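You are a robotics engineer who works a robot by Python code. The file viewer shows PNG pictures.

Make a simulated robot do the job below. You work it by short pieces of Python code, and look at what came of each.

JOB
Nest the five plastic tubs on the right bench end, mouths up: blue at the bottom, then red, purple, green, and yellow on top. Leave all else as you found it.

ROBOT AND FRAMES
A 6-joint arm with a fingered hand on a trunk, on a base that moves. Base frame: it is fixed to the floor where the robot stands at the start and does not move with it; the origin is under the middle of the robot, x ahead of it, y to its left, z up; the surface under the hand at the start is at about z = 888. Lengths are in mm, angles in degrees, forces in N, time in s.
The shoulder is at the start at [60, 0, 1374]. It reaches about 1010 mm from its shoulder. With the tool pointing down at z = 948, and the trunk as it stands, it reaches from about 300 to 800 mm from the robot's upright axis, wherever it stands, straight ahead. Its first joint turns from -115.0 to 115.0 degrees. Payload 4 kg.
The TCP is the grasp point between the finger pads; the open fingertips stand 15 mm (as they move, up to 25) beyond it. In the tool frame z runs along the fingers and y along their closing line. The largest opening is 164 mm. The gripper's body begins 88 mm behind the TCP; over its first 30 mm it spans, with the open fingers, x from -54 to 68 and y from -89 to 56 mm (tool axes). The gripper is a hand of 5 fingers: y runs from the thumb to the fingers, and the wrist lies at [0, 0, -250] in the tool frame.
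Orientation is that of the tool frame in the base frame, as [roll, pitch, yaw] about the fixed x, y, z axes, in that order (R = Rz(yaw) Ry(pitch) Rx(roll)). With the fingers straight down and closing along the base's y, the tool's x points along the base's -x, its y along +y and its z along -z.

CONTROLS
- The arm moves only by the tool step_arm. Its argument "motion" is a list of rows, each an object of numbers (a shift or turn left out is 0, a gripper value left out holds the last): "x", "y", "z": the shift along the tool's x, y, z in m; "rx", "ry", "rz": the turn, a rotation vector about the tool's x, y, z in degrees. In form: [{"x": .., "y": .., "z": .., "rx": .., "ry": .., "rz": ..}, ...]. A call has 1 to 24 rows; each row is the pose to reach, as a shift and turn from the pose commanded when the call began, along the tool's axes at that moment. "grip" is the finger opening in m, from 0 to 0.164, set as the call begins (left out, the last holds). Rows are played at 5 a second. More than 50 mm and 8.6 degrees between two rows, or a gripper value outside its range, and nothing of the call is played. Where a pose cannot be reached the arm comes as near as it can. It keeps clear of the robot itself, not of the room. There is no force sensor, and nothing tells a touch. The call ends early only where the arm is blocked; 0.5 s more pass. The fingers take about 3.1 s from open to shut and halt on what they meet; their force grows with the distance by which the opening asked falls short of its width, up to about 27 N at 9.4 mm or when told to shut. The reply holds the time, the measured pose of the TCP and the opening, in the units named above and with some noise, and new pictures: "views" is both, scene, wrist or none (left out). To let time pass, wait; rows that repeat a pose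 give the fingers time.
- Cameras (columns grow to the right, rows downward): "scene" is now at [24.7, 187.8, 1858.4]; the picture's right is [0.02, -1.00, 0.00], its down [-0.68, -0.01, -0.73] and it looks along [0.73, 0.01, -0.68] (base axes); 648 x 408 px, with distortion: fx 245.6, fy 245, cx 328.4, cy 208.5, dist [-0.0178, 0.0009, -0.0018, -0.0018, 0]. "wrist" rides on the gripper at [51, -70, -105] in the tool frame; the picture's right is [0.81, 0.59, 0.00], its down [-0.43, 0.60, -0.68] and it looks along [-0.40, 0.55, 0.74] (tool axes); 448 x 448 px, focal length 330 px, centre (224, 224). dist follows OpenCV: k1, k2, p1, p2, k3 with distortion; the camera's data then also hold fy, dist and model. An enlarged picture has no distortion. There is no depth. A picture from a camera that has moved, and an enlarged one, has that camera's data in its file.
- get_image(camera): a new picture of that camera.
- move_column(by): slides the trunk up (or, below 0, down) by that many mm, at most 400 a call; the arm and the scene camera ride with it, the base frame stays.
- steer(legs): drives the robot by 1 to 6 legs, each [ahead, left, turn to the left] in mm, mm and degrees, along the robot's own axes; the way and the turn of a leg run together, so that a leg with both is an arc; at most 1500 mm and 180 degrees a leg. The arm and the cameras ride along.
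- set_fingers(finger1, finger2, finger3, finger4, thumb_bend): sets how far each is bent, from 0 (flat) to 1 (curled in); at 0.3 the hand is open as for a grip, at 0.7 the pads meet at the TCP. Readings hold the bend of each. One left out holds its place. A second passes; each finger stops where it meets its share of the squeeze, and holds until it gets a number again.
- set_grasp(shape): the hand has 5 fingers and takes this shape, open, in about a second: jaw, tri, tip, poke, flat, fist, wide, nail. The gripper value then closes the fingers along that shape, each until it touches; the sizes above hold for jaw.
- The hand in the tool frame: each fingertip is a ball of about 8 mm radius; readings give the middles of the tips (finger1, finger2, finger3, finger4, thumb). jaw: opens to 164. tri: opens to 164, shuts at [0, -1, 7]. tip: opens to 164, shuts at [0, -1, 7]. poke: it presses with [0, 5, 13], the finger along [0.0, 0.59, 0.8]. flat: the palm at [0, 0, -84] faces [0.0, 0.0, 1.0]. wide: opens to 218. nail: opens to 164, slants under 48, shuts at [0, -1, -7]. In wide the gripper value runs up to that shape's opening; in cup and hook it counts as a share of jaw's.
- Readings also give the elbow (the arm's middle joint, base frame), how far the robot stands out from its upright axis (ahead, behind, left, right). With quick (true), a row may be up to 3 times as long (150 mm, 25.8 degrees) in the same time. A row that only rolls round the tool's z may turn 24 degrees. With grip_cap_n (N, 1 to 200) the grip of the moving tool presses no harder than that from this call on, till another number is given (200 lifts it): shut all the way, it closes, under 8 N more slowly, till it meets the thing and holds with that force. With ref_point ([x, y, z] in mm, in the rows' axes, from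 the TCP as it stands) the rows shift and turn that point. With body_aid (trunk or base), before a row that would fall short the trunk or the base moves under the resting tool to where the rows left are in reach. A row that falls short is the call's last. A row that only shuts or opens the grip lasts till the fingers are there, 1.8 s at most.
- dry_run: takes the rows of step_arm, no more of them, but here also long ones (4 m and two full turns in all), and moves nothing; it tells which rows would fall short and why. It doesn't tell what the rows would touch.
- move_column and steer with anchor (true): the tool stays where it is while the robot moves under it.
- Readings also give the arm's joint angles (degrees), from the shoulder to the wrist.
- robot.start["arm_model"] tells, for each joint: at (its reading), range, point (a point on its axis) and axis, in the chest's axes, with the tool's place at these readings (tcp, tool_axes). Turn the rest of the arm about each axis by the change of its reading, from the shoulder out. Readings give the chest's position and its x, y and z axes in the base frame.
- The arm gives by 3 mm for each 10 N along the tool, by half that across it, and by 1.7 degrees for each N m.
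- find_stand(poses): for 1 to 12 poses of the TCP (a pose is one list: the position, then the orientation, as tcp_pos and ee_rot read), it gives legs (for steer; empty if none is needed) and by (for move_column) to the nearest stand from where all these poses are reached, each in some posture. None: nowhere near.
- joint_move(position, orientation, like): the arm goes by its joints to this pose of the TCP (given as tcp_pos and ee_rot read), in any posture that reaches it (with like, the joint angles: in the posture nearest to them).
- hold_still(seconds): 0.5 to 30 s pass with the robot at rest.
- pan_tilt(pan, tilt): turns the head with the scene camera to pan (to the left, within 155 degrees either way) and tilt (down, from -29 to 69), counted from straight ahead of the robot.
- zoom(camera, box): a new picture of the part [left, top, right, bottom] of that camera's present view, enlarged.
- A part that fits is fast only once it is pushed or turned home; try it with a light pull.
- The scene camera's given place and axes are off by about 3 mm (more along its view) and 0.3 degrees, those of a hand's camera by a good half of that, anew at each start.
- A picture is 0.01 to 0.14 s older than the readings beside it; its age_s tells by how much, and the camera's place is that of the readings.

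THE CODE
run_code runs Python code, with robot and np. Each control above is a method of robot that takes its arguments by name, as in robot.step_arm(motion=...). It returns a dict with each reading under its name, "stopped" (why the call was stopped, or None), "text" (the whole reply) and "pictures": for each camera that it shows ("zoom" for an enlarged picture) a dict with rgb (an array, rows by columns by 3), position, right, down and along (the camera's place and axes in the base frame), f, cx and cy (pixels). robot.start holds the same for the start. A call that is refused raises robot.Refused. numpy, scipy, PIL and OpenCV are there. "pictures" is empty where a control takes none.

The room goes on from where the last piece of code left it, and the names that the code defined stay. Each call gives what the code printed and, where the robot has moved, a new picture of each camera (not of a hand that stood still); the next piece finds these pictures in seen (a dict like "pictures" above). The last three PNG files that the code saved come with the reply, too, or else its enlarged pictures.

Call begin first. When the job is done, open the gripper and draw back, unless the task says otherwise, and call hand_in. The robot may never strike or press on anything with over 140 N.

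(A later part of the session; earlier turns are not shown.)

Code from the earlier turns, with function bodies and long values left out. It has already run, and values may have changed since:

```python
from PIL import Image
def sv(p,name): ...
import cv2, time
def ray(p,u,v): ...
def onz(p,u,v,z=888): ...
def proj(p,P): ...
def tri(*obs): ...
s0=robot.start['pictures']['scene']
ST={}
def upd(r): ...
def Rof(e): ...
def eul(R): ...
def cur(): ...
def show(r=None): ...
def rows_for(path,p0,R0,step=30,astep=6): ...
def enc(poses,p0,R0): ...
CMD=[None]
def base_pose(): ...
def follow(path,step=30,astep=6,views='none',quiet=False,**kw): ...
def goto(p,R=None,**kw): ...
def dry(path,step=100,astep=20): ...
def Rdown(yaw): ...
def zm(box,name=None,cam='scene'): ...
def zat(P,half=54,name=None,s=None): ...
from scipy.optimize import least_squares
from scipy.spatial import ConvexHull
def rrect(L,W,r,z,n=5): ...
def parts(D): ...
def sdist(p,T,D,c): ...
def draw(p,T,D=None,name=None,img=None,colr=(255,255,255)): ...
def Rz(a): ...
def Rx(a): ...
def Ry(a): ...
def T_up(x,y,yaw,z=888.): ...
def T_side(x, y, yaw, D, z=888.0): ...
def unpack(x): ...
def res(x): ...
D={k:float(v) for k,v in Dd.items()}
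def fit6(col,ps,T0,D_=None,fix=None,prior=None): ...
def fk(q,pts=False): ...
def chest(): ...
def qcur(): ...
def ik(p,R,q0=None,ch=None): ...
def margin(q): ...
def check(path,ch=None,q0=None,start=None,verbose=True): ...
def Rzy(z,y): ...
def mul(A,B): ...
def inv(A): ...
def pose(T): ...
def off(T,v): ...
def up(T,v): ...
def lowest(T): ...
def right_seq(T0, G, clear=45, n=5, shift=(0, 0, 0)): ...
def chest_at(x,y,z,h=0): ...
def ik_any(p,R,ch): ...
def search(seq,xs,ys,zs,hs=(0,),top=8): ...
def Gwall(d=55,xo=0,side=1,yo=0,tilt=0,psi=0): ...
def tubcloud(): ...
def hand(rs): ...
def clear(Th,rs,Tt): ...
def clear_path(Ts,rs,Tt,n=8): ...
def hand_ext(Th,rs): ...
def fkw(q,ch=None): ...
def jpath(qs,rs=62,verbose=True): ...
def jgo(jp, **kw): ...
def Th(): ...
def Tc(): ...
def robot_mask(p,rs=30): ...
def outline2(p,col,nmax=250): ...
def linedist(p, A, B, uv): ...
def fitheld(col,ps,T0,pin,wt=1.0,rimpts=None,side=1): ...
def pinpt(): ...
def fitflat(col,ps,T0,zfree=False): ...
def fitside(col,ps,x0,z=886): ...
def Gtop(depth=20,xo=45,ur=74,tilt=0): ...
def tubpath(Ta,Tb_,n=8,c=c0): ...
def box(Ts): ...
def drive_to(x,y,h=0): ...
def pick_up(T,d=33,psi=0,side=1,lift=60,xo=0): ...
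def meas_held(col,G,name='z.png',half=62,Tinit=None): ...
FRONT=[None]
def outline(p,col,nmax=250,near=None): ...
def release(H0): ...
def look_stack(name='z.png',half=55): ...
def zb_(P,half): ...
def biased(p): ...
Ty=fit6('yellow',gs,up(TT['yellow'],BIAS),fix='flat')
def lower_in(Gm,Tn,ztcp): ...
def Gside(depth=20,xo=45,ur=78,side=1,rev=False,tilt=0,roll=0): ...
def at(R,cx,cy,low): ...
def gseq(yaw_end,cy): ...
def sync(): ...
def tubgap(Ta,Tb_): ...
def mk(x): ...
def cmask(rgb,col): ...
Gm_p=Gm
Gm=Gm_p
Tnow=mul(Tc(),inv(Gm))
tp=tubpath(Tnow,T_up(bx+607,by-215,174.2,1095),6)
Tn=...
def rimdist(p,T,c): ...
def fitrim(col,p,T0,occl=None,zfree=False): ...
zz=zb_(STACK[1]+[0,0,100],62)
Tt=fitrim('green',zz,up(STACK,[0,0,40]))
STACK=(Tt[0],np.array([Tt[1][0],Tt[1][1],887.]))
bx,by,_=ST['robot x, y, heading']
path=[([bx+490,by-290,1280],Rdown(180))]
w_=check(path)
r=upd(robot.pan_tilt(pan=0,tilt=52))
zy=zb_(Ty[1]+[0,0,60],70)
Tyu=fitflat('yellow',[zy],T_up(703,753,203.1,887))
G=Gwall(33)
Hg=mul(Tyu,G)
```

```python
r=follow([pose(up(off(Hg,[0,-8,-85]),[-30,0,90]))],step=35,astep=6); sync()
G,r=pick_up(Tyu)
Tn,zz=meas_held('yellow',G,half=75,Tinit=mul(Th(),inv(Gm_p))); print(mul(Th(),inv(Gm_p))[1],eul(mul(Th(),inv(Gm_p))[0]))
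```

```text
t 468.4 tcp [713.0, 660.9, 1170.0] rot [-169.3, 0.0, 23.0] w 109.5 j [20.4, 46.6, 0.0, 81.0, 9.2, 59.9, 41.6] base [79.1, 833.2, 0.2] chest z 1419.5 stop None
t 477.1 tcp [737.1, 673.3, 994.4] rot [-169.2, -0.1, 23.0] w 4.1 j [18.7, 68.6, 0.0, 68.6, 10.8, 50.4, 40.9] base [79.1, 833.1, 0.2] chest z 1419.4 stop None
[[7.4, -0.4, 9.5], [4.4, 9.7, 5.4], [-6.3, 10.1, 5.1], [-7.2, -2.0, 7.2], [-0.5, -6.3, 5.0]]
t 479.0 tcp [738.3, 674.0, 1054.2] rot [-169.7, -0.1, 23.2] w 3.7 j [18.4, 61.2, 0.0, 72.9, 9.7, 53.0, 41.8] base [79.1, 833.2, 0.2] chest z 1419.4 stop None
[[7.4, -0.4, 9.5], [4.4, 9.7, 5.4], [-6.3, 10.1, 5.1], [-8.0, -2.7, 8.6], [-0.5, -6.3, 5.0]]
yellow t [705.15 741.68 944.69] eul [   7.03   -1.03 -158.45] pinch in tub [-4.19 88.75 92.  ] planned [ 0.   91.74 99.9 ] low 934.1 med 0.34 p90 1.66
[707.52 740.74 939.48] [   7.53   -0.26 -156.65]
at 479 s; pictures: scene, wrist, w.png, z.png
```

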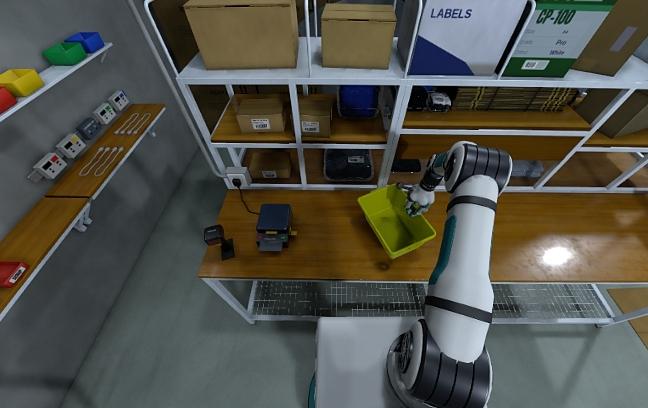

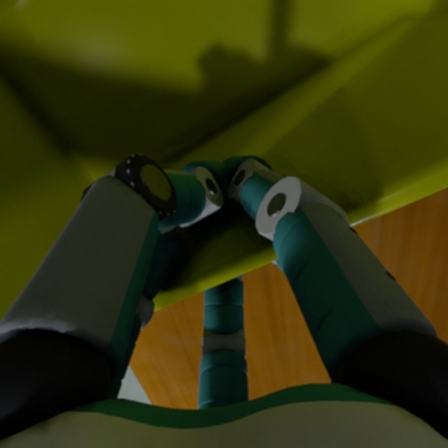

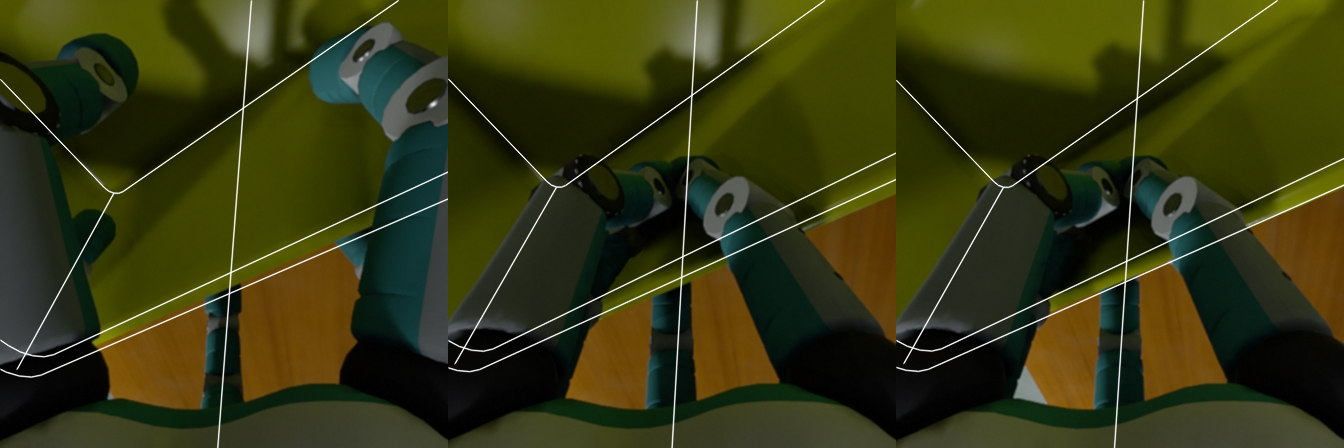

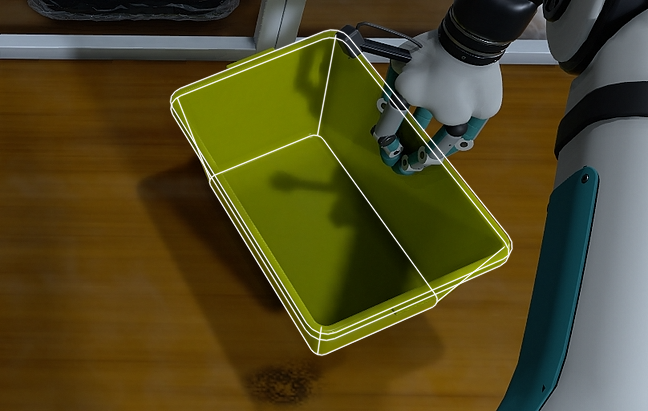

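```python
Tnow=mul(Tc(),inv(Gm)); bx,by,_=ST['robot x, y, heading']
tp=tubpath(Tnow,T_up(bx+607,by-215,174.5,1108),6); print(box(tp))
path=[pose(mul(T,Gm)) for T in tp]; w_=check(path,verbose=False); print(w_); assert w_[0]<1
r=follow(path,step=14,astep=3,views='both'); assert not r.get('bad'); print(r['fingertips'])
r=drive_to(75,-100)
r=upd(robot.pan_tilt(pan=-15,tilt=52))
Tn,zz=meas_held('yellow',G,half=80,Tinit=mul(Th(),inv(Gm)))
if lowest(Tn)>1088:
    r=drive_to(80,-495)
    r=upd(robot.step_arm(motion=[{}],views='both')); print(r['fingertips'])
    FRONT[0]='yellow'; Tn,zz=meas_held('yellow',G,Tinit=mul(Th(),inv(Gm)),half=100)
    Tt=fitrim('green',zz,up(STACK,[0,0,40]),'yellow')
    draw(zz,Tt,img=draw(zz,Tn),colr=(255,0,0),name='z.png'); print(mul(Th(),inv(Gm))[1],eul(mul(Th(),inv(Gm))[0]))
```

```text
(array([526., 504., 961.]), array([ 872.,  872., 1241.]))
(np.float64(0.004747531181957313), np.float64(12.700847025328585), np.float64(3.320768629034834), array([35.94, 47.65, 73.77, 16.74, 68.3 , 52.1 ]))
t 483.0 tcp [678.7, 530.8, 1211.4] rot [-162.6, -0.4, -5.4] w 3.7 j [35.7, 47.3, 0.0, 74.4, 16.6, 67.8, 52.0] base [79.1, 833.2, 0.2] chest z 1418.2 stop None
[[7.4, -0.4, 9.5], [4.4, 9.7, 5.4], [-6.3, 10.1, 5.1], [-6.8, -2.2, 7.9], [-0.5, -6.3, 5.0]]
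t 508.9 tcp [667.3, -410.6, 1210.7] rot [-162.4, -0.5, -5.6] w 3.7 j [35.7, 47.3, 0.0, 74.4, 16.5, 67.8, 52.0] base [71.5, -102.8, -0.2] chest z 1417.8 stop None
yellow t [ 670.29 -321.91 1109.57] eul [  0.4   -1.04 172.68] pinch in tub [-5.93 88.48 92.76] planned [ 0.   91.74 99.9 ] low 1107.0 med 0.49 p90 3.15
t 524.0 tcp [679.5, -787.9, 1209.3] rot [-162.7, -0.3, -4.9] w 3.7 j [35.6, 47.2, 0.0, 74.6, 16.3, 67.5, 52.2] base [78.9, -487.8, 0.4] chest z 1419.0 stop None
[[7.4, -0.4, 9.5], [4.4, 9.7, 5.4], [-6.3, 10.1, 5.1], [-6.8, -2.2, 7.9], [0.1, -6.2, 4.8]]
yellow t [ 680.6  -699.23 1110.27] eul [  0.5   -1.74 173.29] pinch in tub [-5.9  89.39 90.51] planned [ 0.   91.74 99.9 ] low 1106.1 med 0.56 p90 1.93
green rim fit [ 688.77 -711.05  927.  ] yaw 174.5 med 0.40
[ 684.58 -701.4  1103.39] [  0.93  -0.14 175.19]
at 525 s; pictures: scene, wrist, z.png
```

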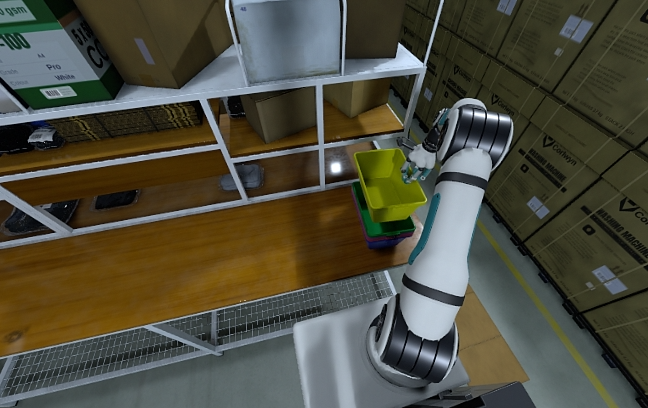

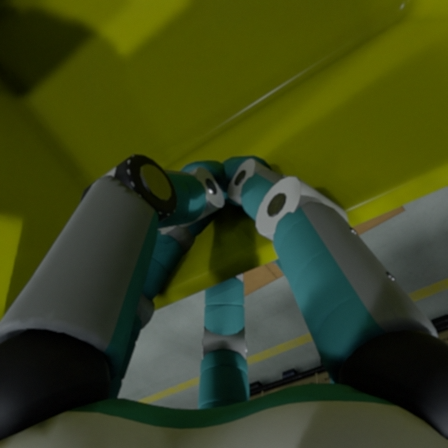

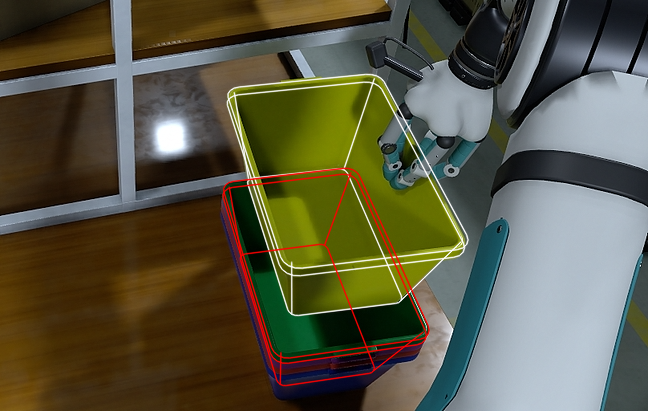

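```python
STACK=(Tt[0],np.array([Tt[1][0],Tt[1][1],887.])); sync()
lower_in(Gm,Tn,1081)
```

```text
offset [-2.24  1.61  0.  ]
  0 [ 683. -800. 1199.] q [36. 50. 72. 17. 68. 52.] err 0.0
  1 [ 683. -800. 1121.] q [36. 57. 71. 18. 62. 50.] err 0.0
  2 [ 683. -800. 1081.] q [36. 61. 70. 18. 59. 49.] err 0.0
  worst 0.0 margin 12.9 jump 4.2
t 528.7 tcp [683.9, -798.3, 1119.8] rot [-162.4, -0.3, -5.5] w 3.7 j [36.3, 56.9, 0.0, 71.0, 17.4, 62.0, 49.9] base [78.9, -487.8, 0.4] chest z 1419.1 stop None
t 530.5 tcp [684.2, -799.9, 1081.3] rot [-162.4, -0.3, -5.5] w 3.7 j [36.3, 61.2, 0.0, 69.4, 17.8, 59.4, 49.0] base [78.9, -487.8, 0.4] chest z 1419.2 stop None
[[6.6, -0.9, 9.6], [4.4, 9.7, 5.4], [-6.3, 10.1, 5.1], [-6.8, -2.2, 7.9], [0.1, -6.2, 4.8]]
at 531 s; pictures: scene, wrist, z.png
```

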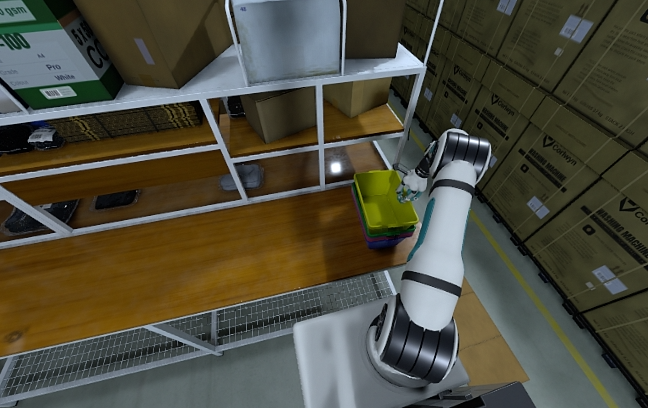

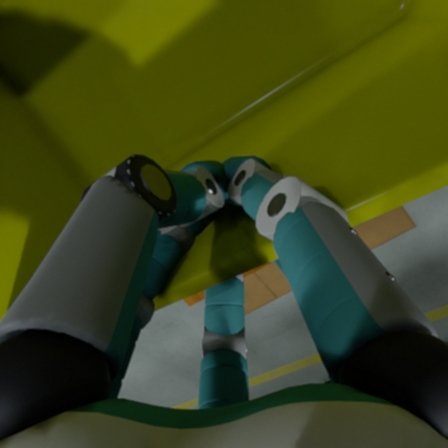

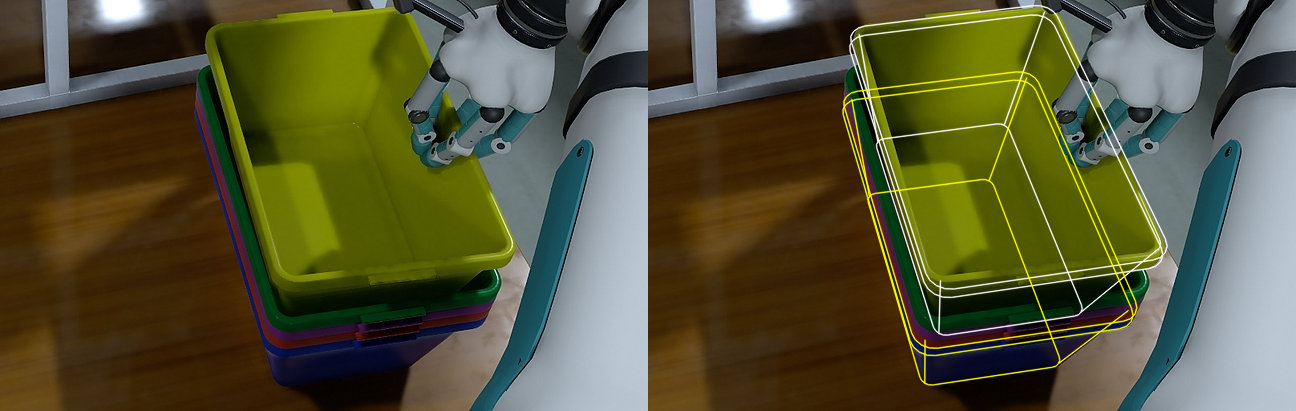

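```python
H0=up(Tc(),[0,1,-4]); follow([pose(H0)],step=4)
r=release(H0)
bx,by,_=ST['robot x, y, heading']
path=[([bx+450,by-380,1300],Rdown(180)),([bx+130,by-520,1330],Rdown(140))]; w_=check(path); assert w_[0]<1
r=follow(path,step=35,astep=6,grip=0.164)
zA=zb_(STACK[1]+[0,0,110],62); sv(zA,'zA.png')
upd(robot.move_column(by=-400)); CMD[0]=None; show()
r=upd(robot.pan_tilt(pan=-25,tilt=35))
zB=zb_(STACK[1]+[0,0,100],72); sv(zB,'zB.png')
```

```text
t 531.1 tcp [684.2, -799.8, 1080.9] rot [-162.6, -0.5, -5.4] w 3.7 j [36.3, 61.2, 0.0, 69.5, 17.8, 59.1, 48.9] base [78.9, -487.8, 0.4] chest z 1419.0 stop None
t 539.2 tcp [681.7, -821.9, 1166.3] rot [-162.1, -0.4, -5.6] w 89.4 j [38.2, 54.7, 0.0, 68.1, 16.6, 67.5, 49.8] base [78.9, -487.8, 0.4] chest z 1418.5 stop None
  0 [ 529. -868. 1300.] q [45. 24. 98. -0. 59. 46.] err 0.0
  1 [  209. -1008.  1330.] q [ 83.  19. 100.   0.  61.  47.] err 0.0
  worst 0.0 margin 16.0 jump 6.5
t 543.8 tcp [209.1, -1007.0, 1330.7] rot [-179.7, 0.1, -40.0] w 164.0 j [82.8, 19.0, 0.0, 99.5, 0.3, 61.7, 47.4] base [78.9, -487.8, 0.4] chest z 1418.4 stop None
t 549.1 tcp [209.6, -1005.6, 932.7] rot [-179.7, 0.1, -40.0] w 164.0 j [82.7, 19.1, 0.0, 99.6, 0.3, 61.5, 47.4] base [78.9, -487.8, 0.4] chest z 1021.5 stop None
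at 550 s; pictures: scene, wrist, zA.png, zB.png
```

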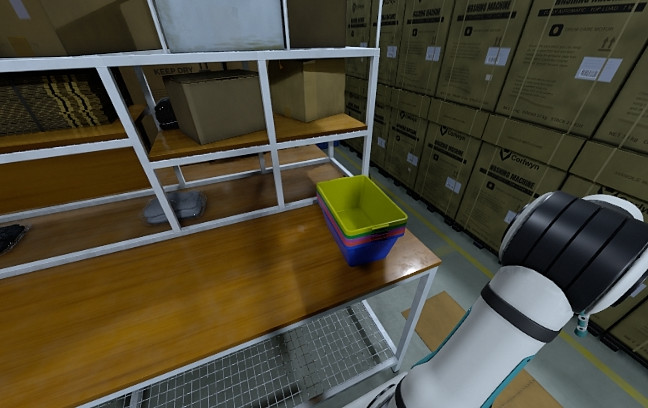

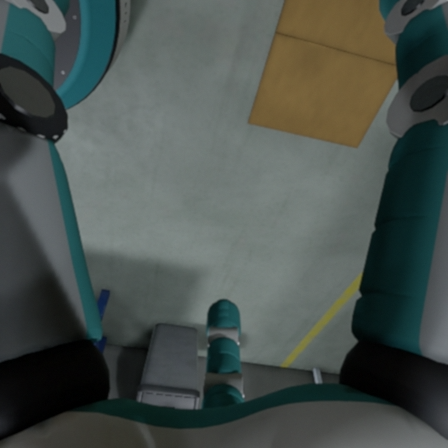

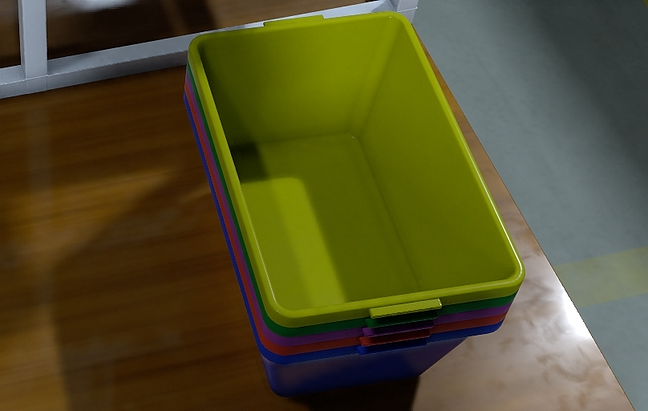

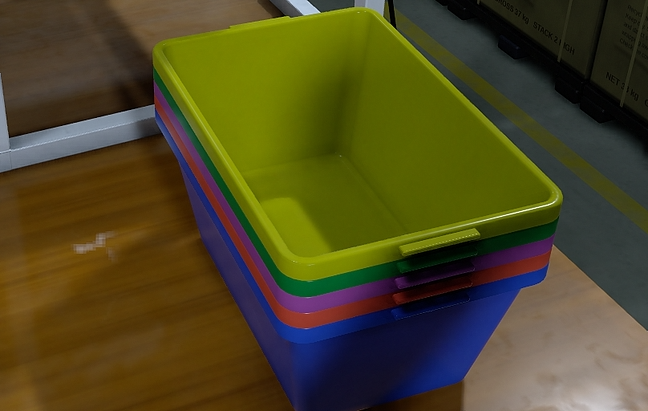

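```python
upd(robot.move_column(by=350)); CMD[0]=None
Tt=fitrim('yellow',zA,up(STACK,[0,0,53]))
print('rim box',box([Tt]))
r=drive_to(0,0)
r=upd(robot.pan_tilt(pan=1,tilt=43)); sF=r['pictures']['scene']
Image.fromarray(np.vstack([s0['rgb'],sF['rgb']])).save('cmp.png')
zc=zm([0,185,160,290],'zc.png'); print(sF['position'],s0['position'])
```

```text
yellow rim fit [ 688.75 -710.78  940.  ] yaw 174.3 med 0.79
rim box (array([ 529., -826.,  940.]), array([ 849., -596., 1073.]))
t 558.5 tcp [132.5, -514.4, 1280.2] rot [-179.6, 0.0, -39.8] w 164.0 j [82.7, 18.9, 0.0, 99.3, 0.3, 62.0, 47.4] base [2.4, 6.0, 0.6] chest z 1366.1 stop None
[  23.8  192.3 1851.6] [  24.7  187.8 1858.4]
at 560 s; pictures: scene, wrist, cmp.png, zc.png
```

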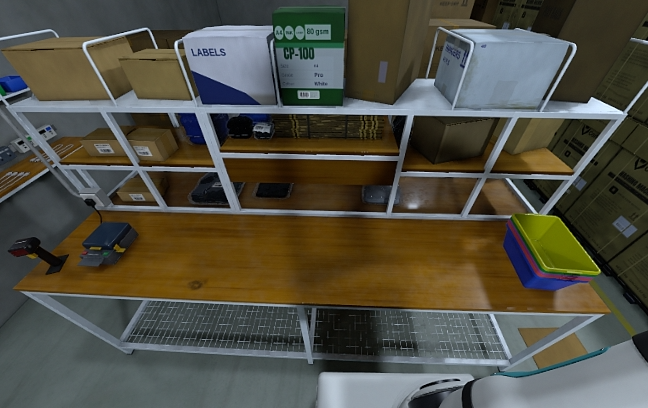

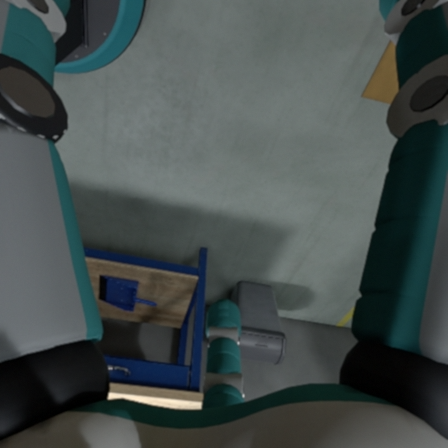

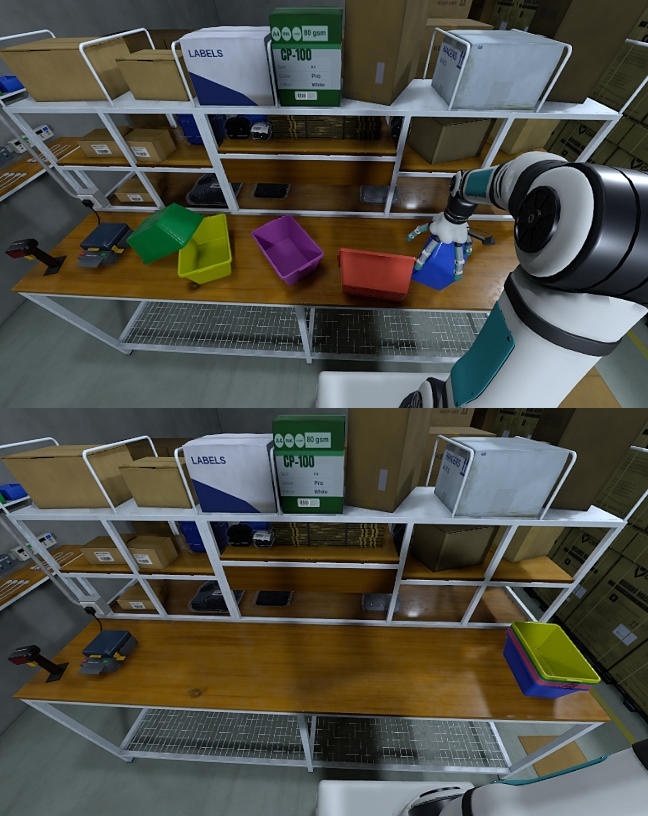

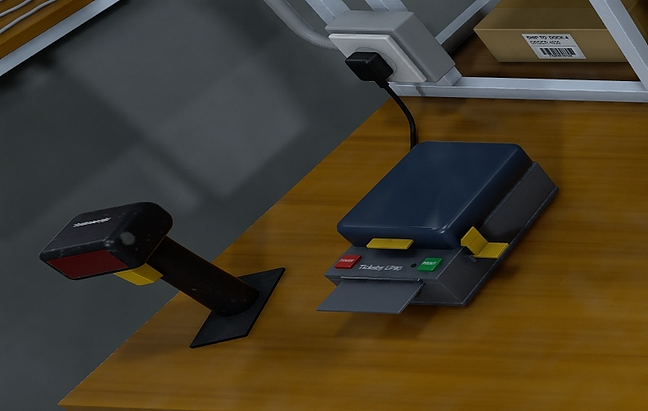

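Request:
hand_in()

```text
Handed in.
```

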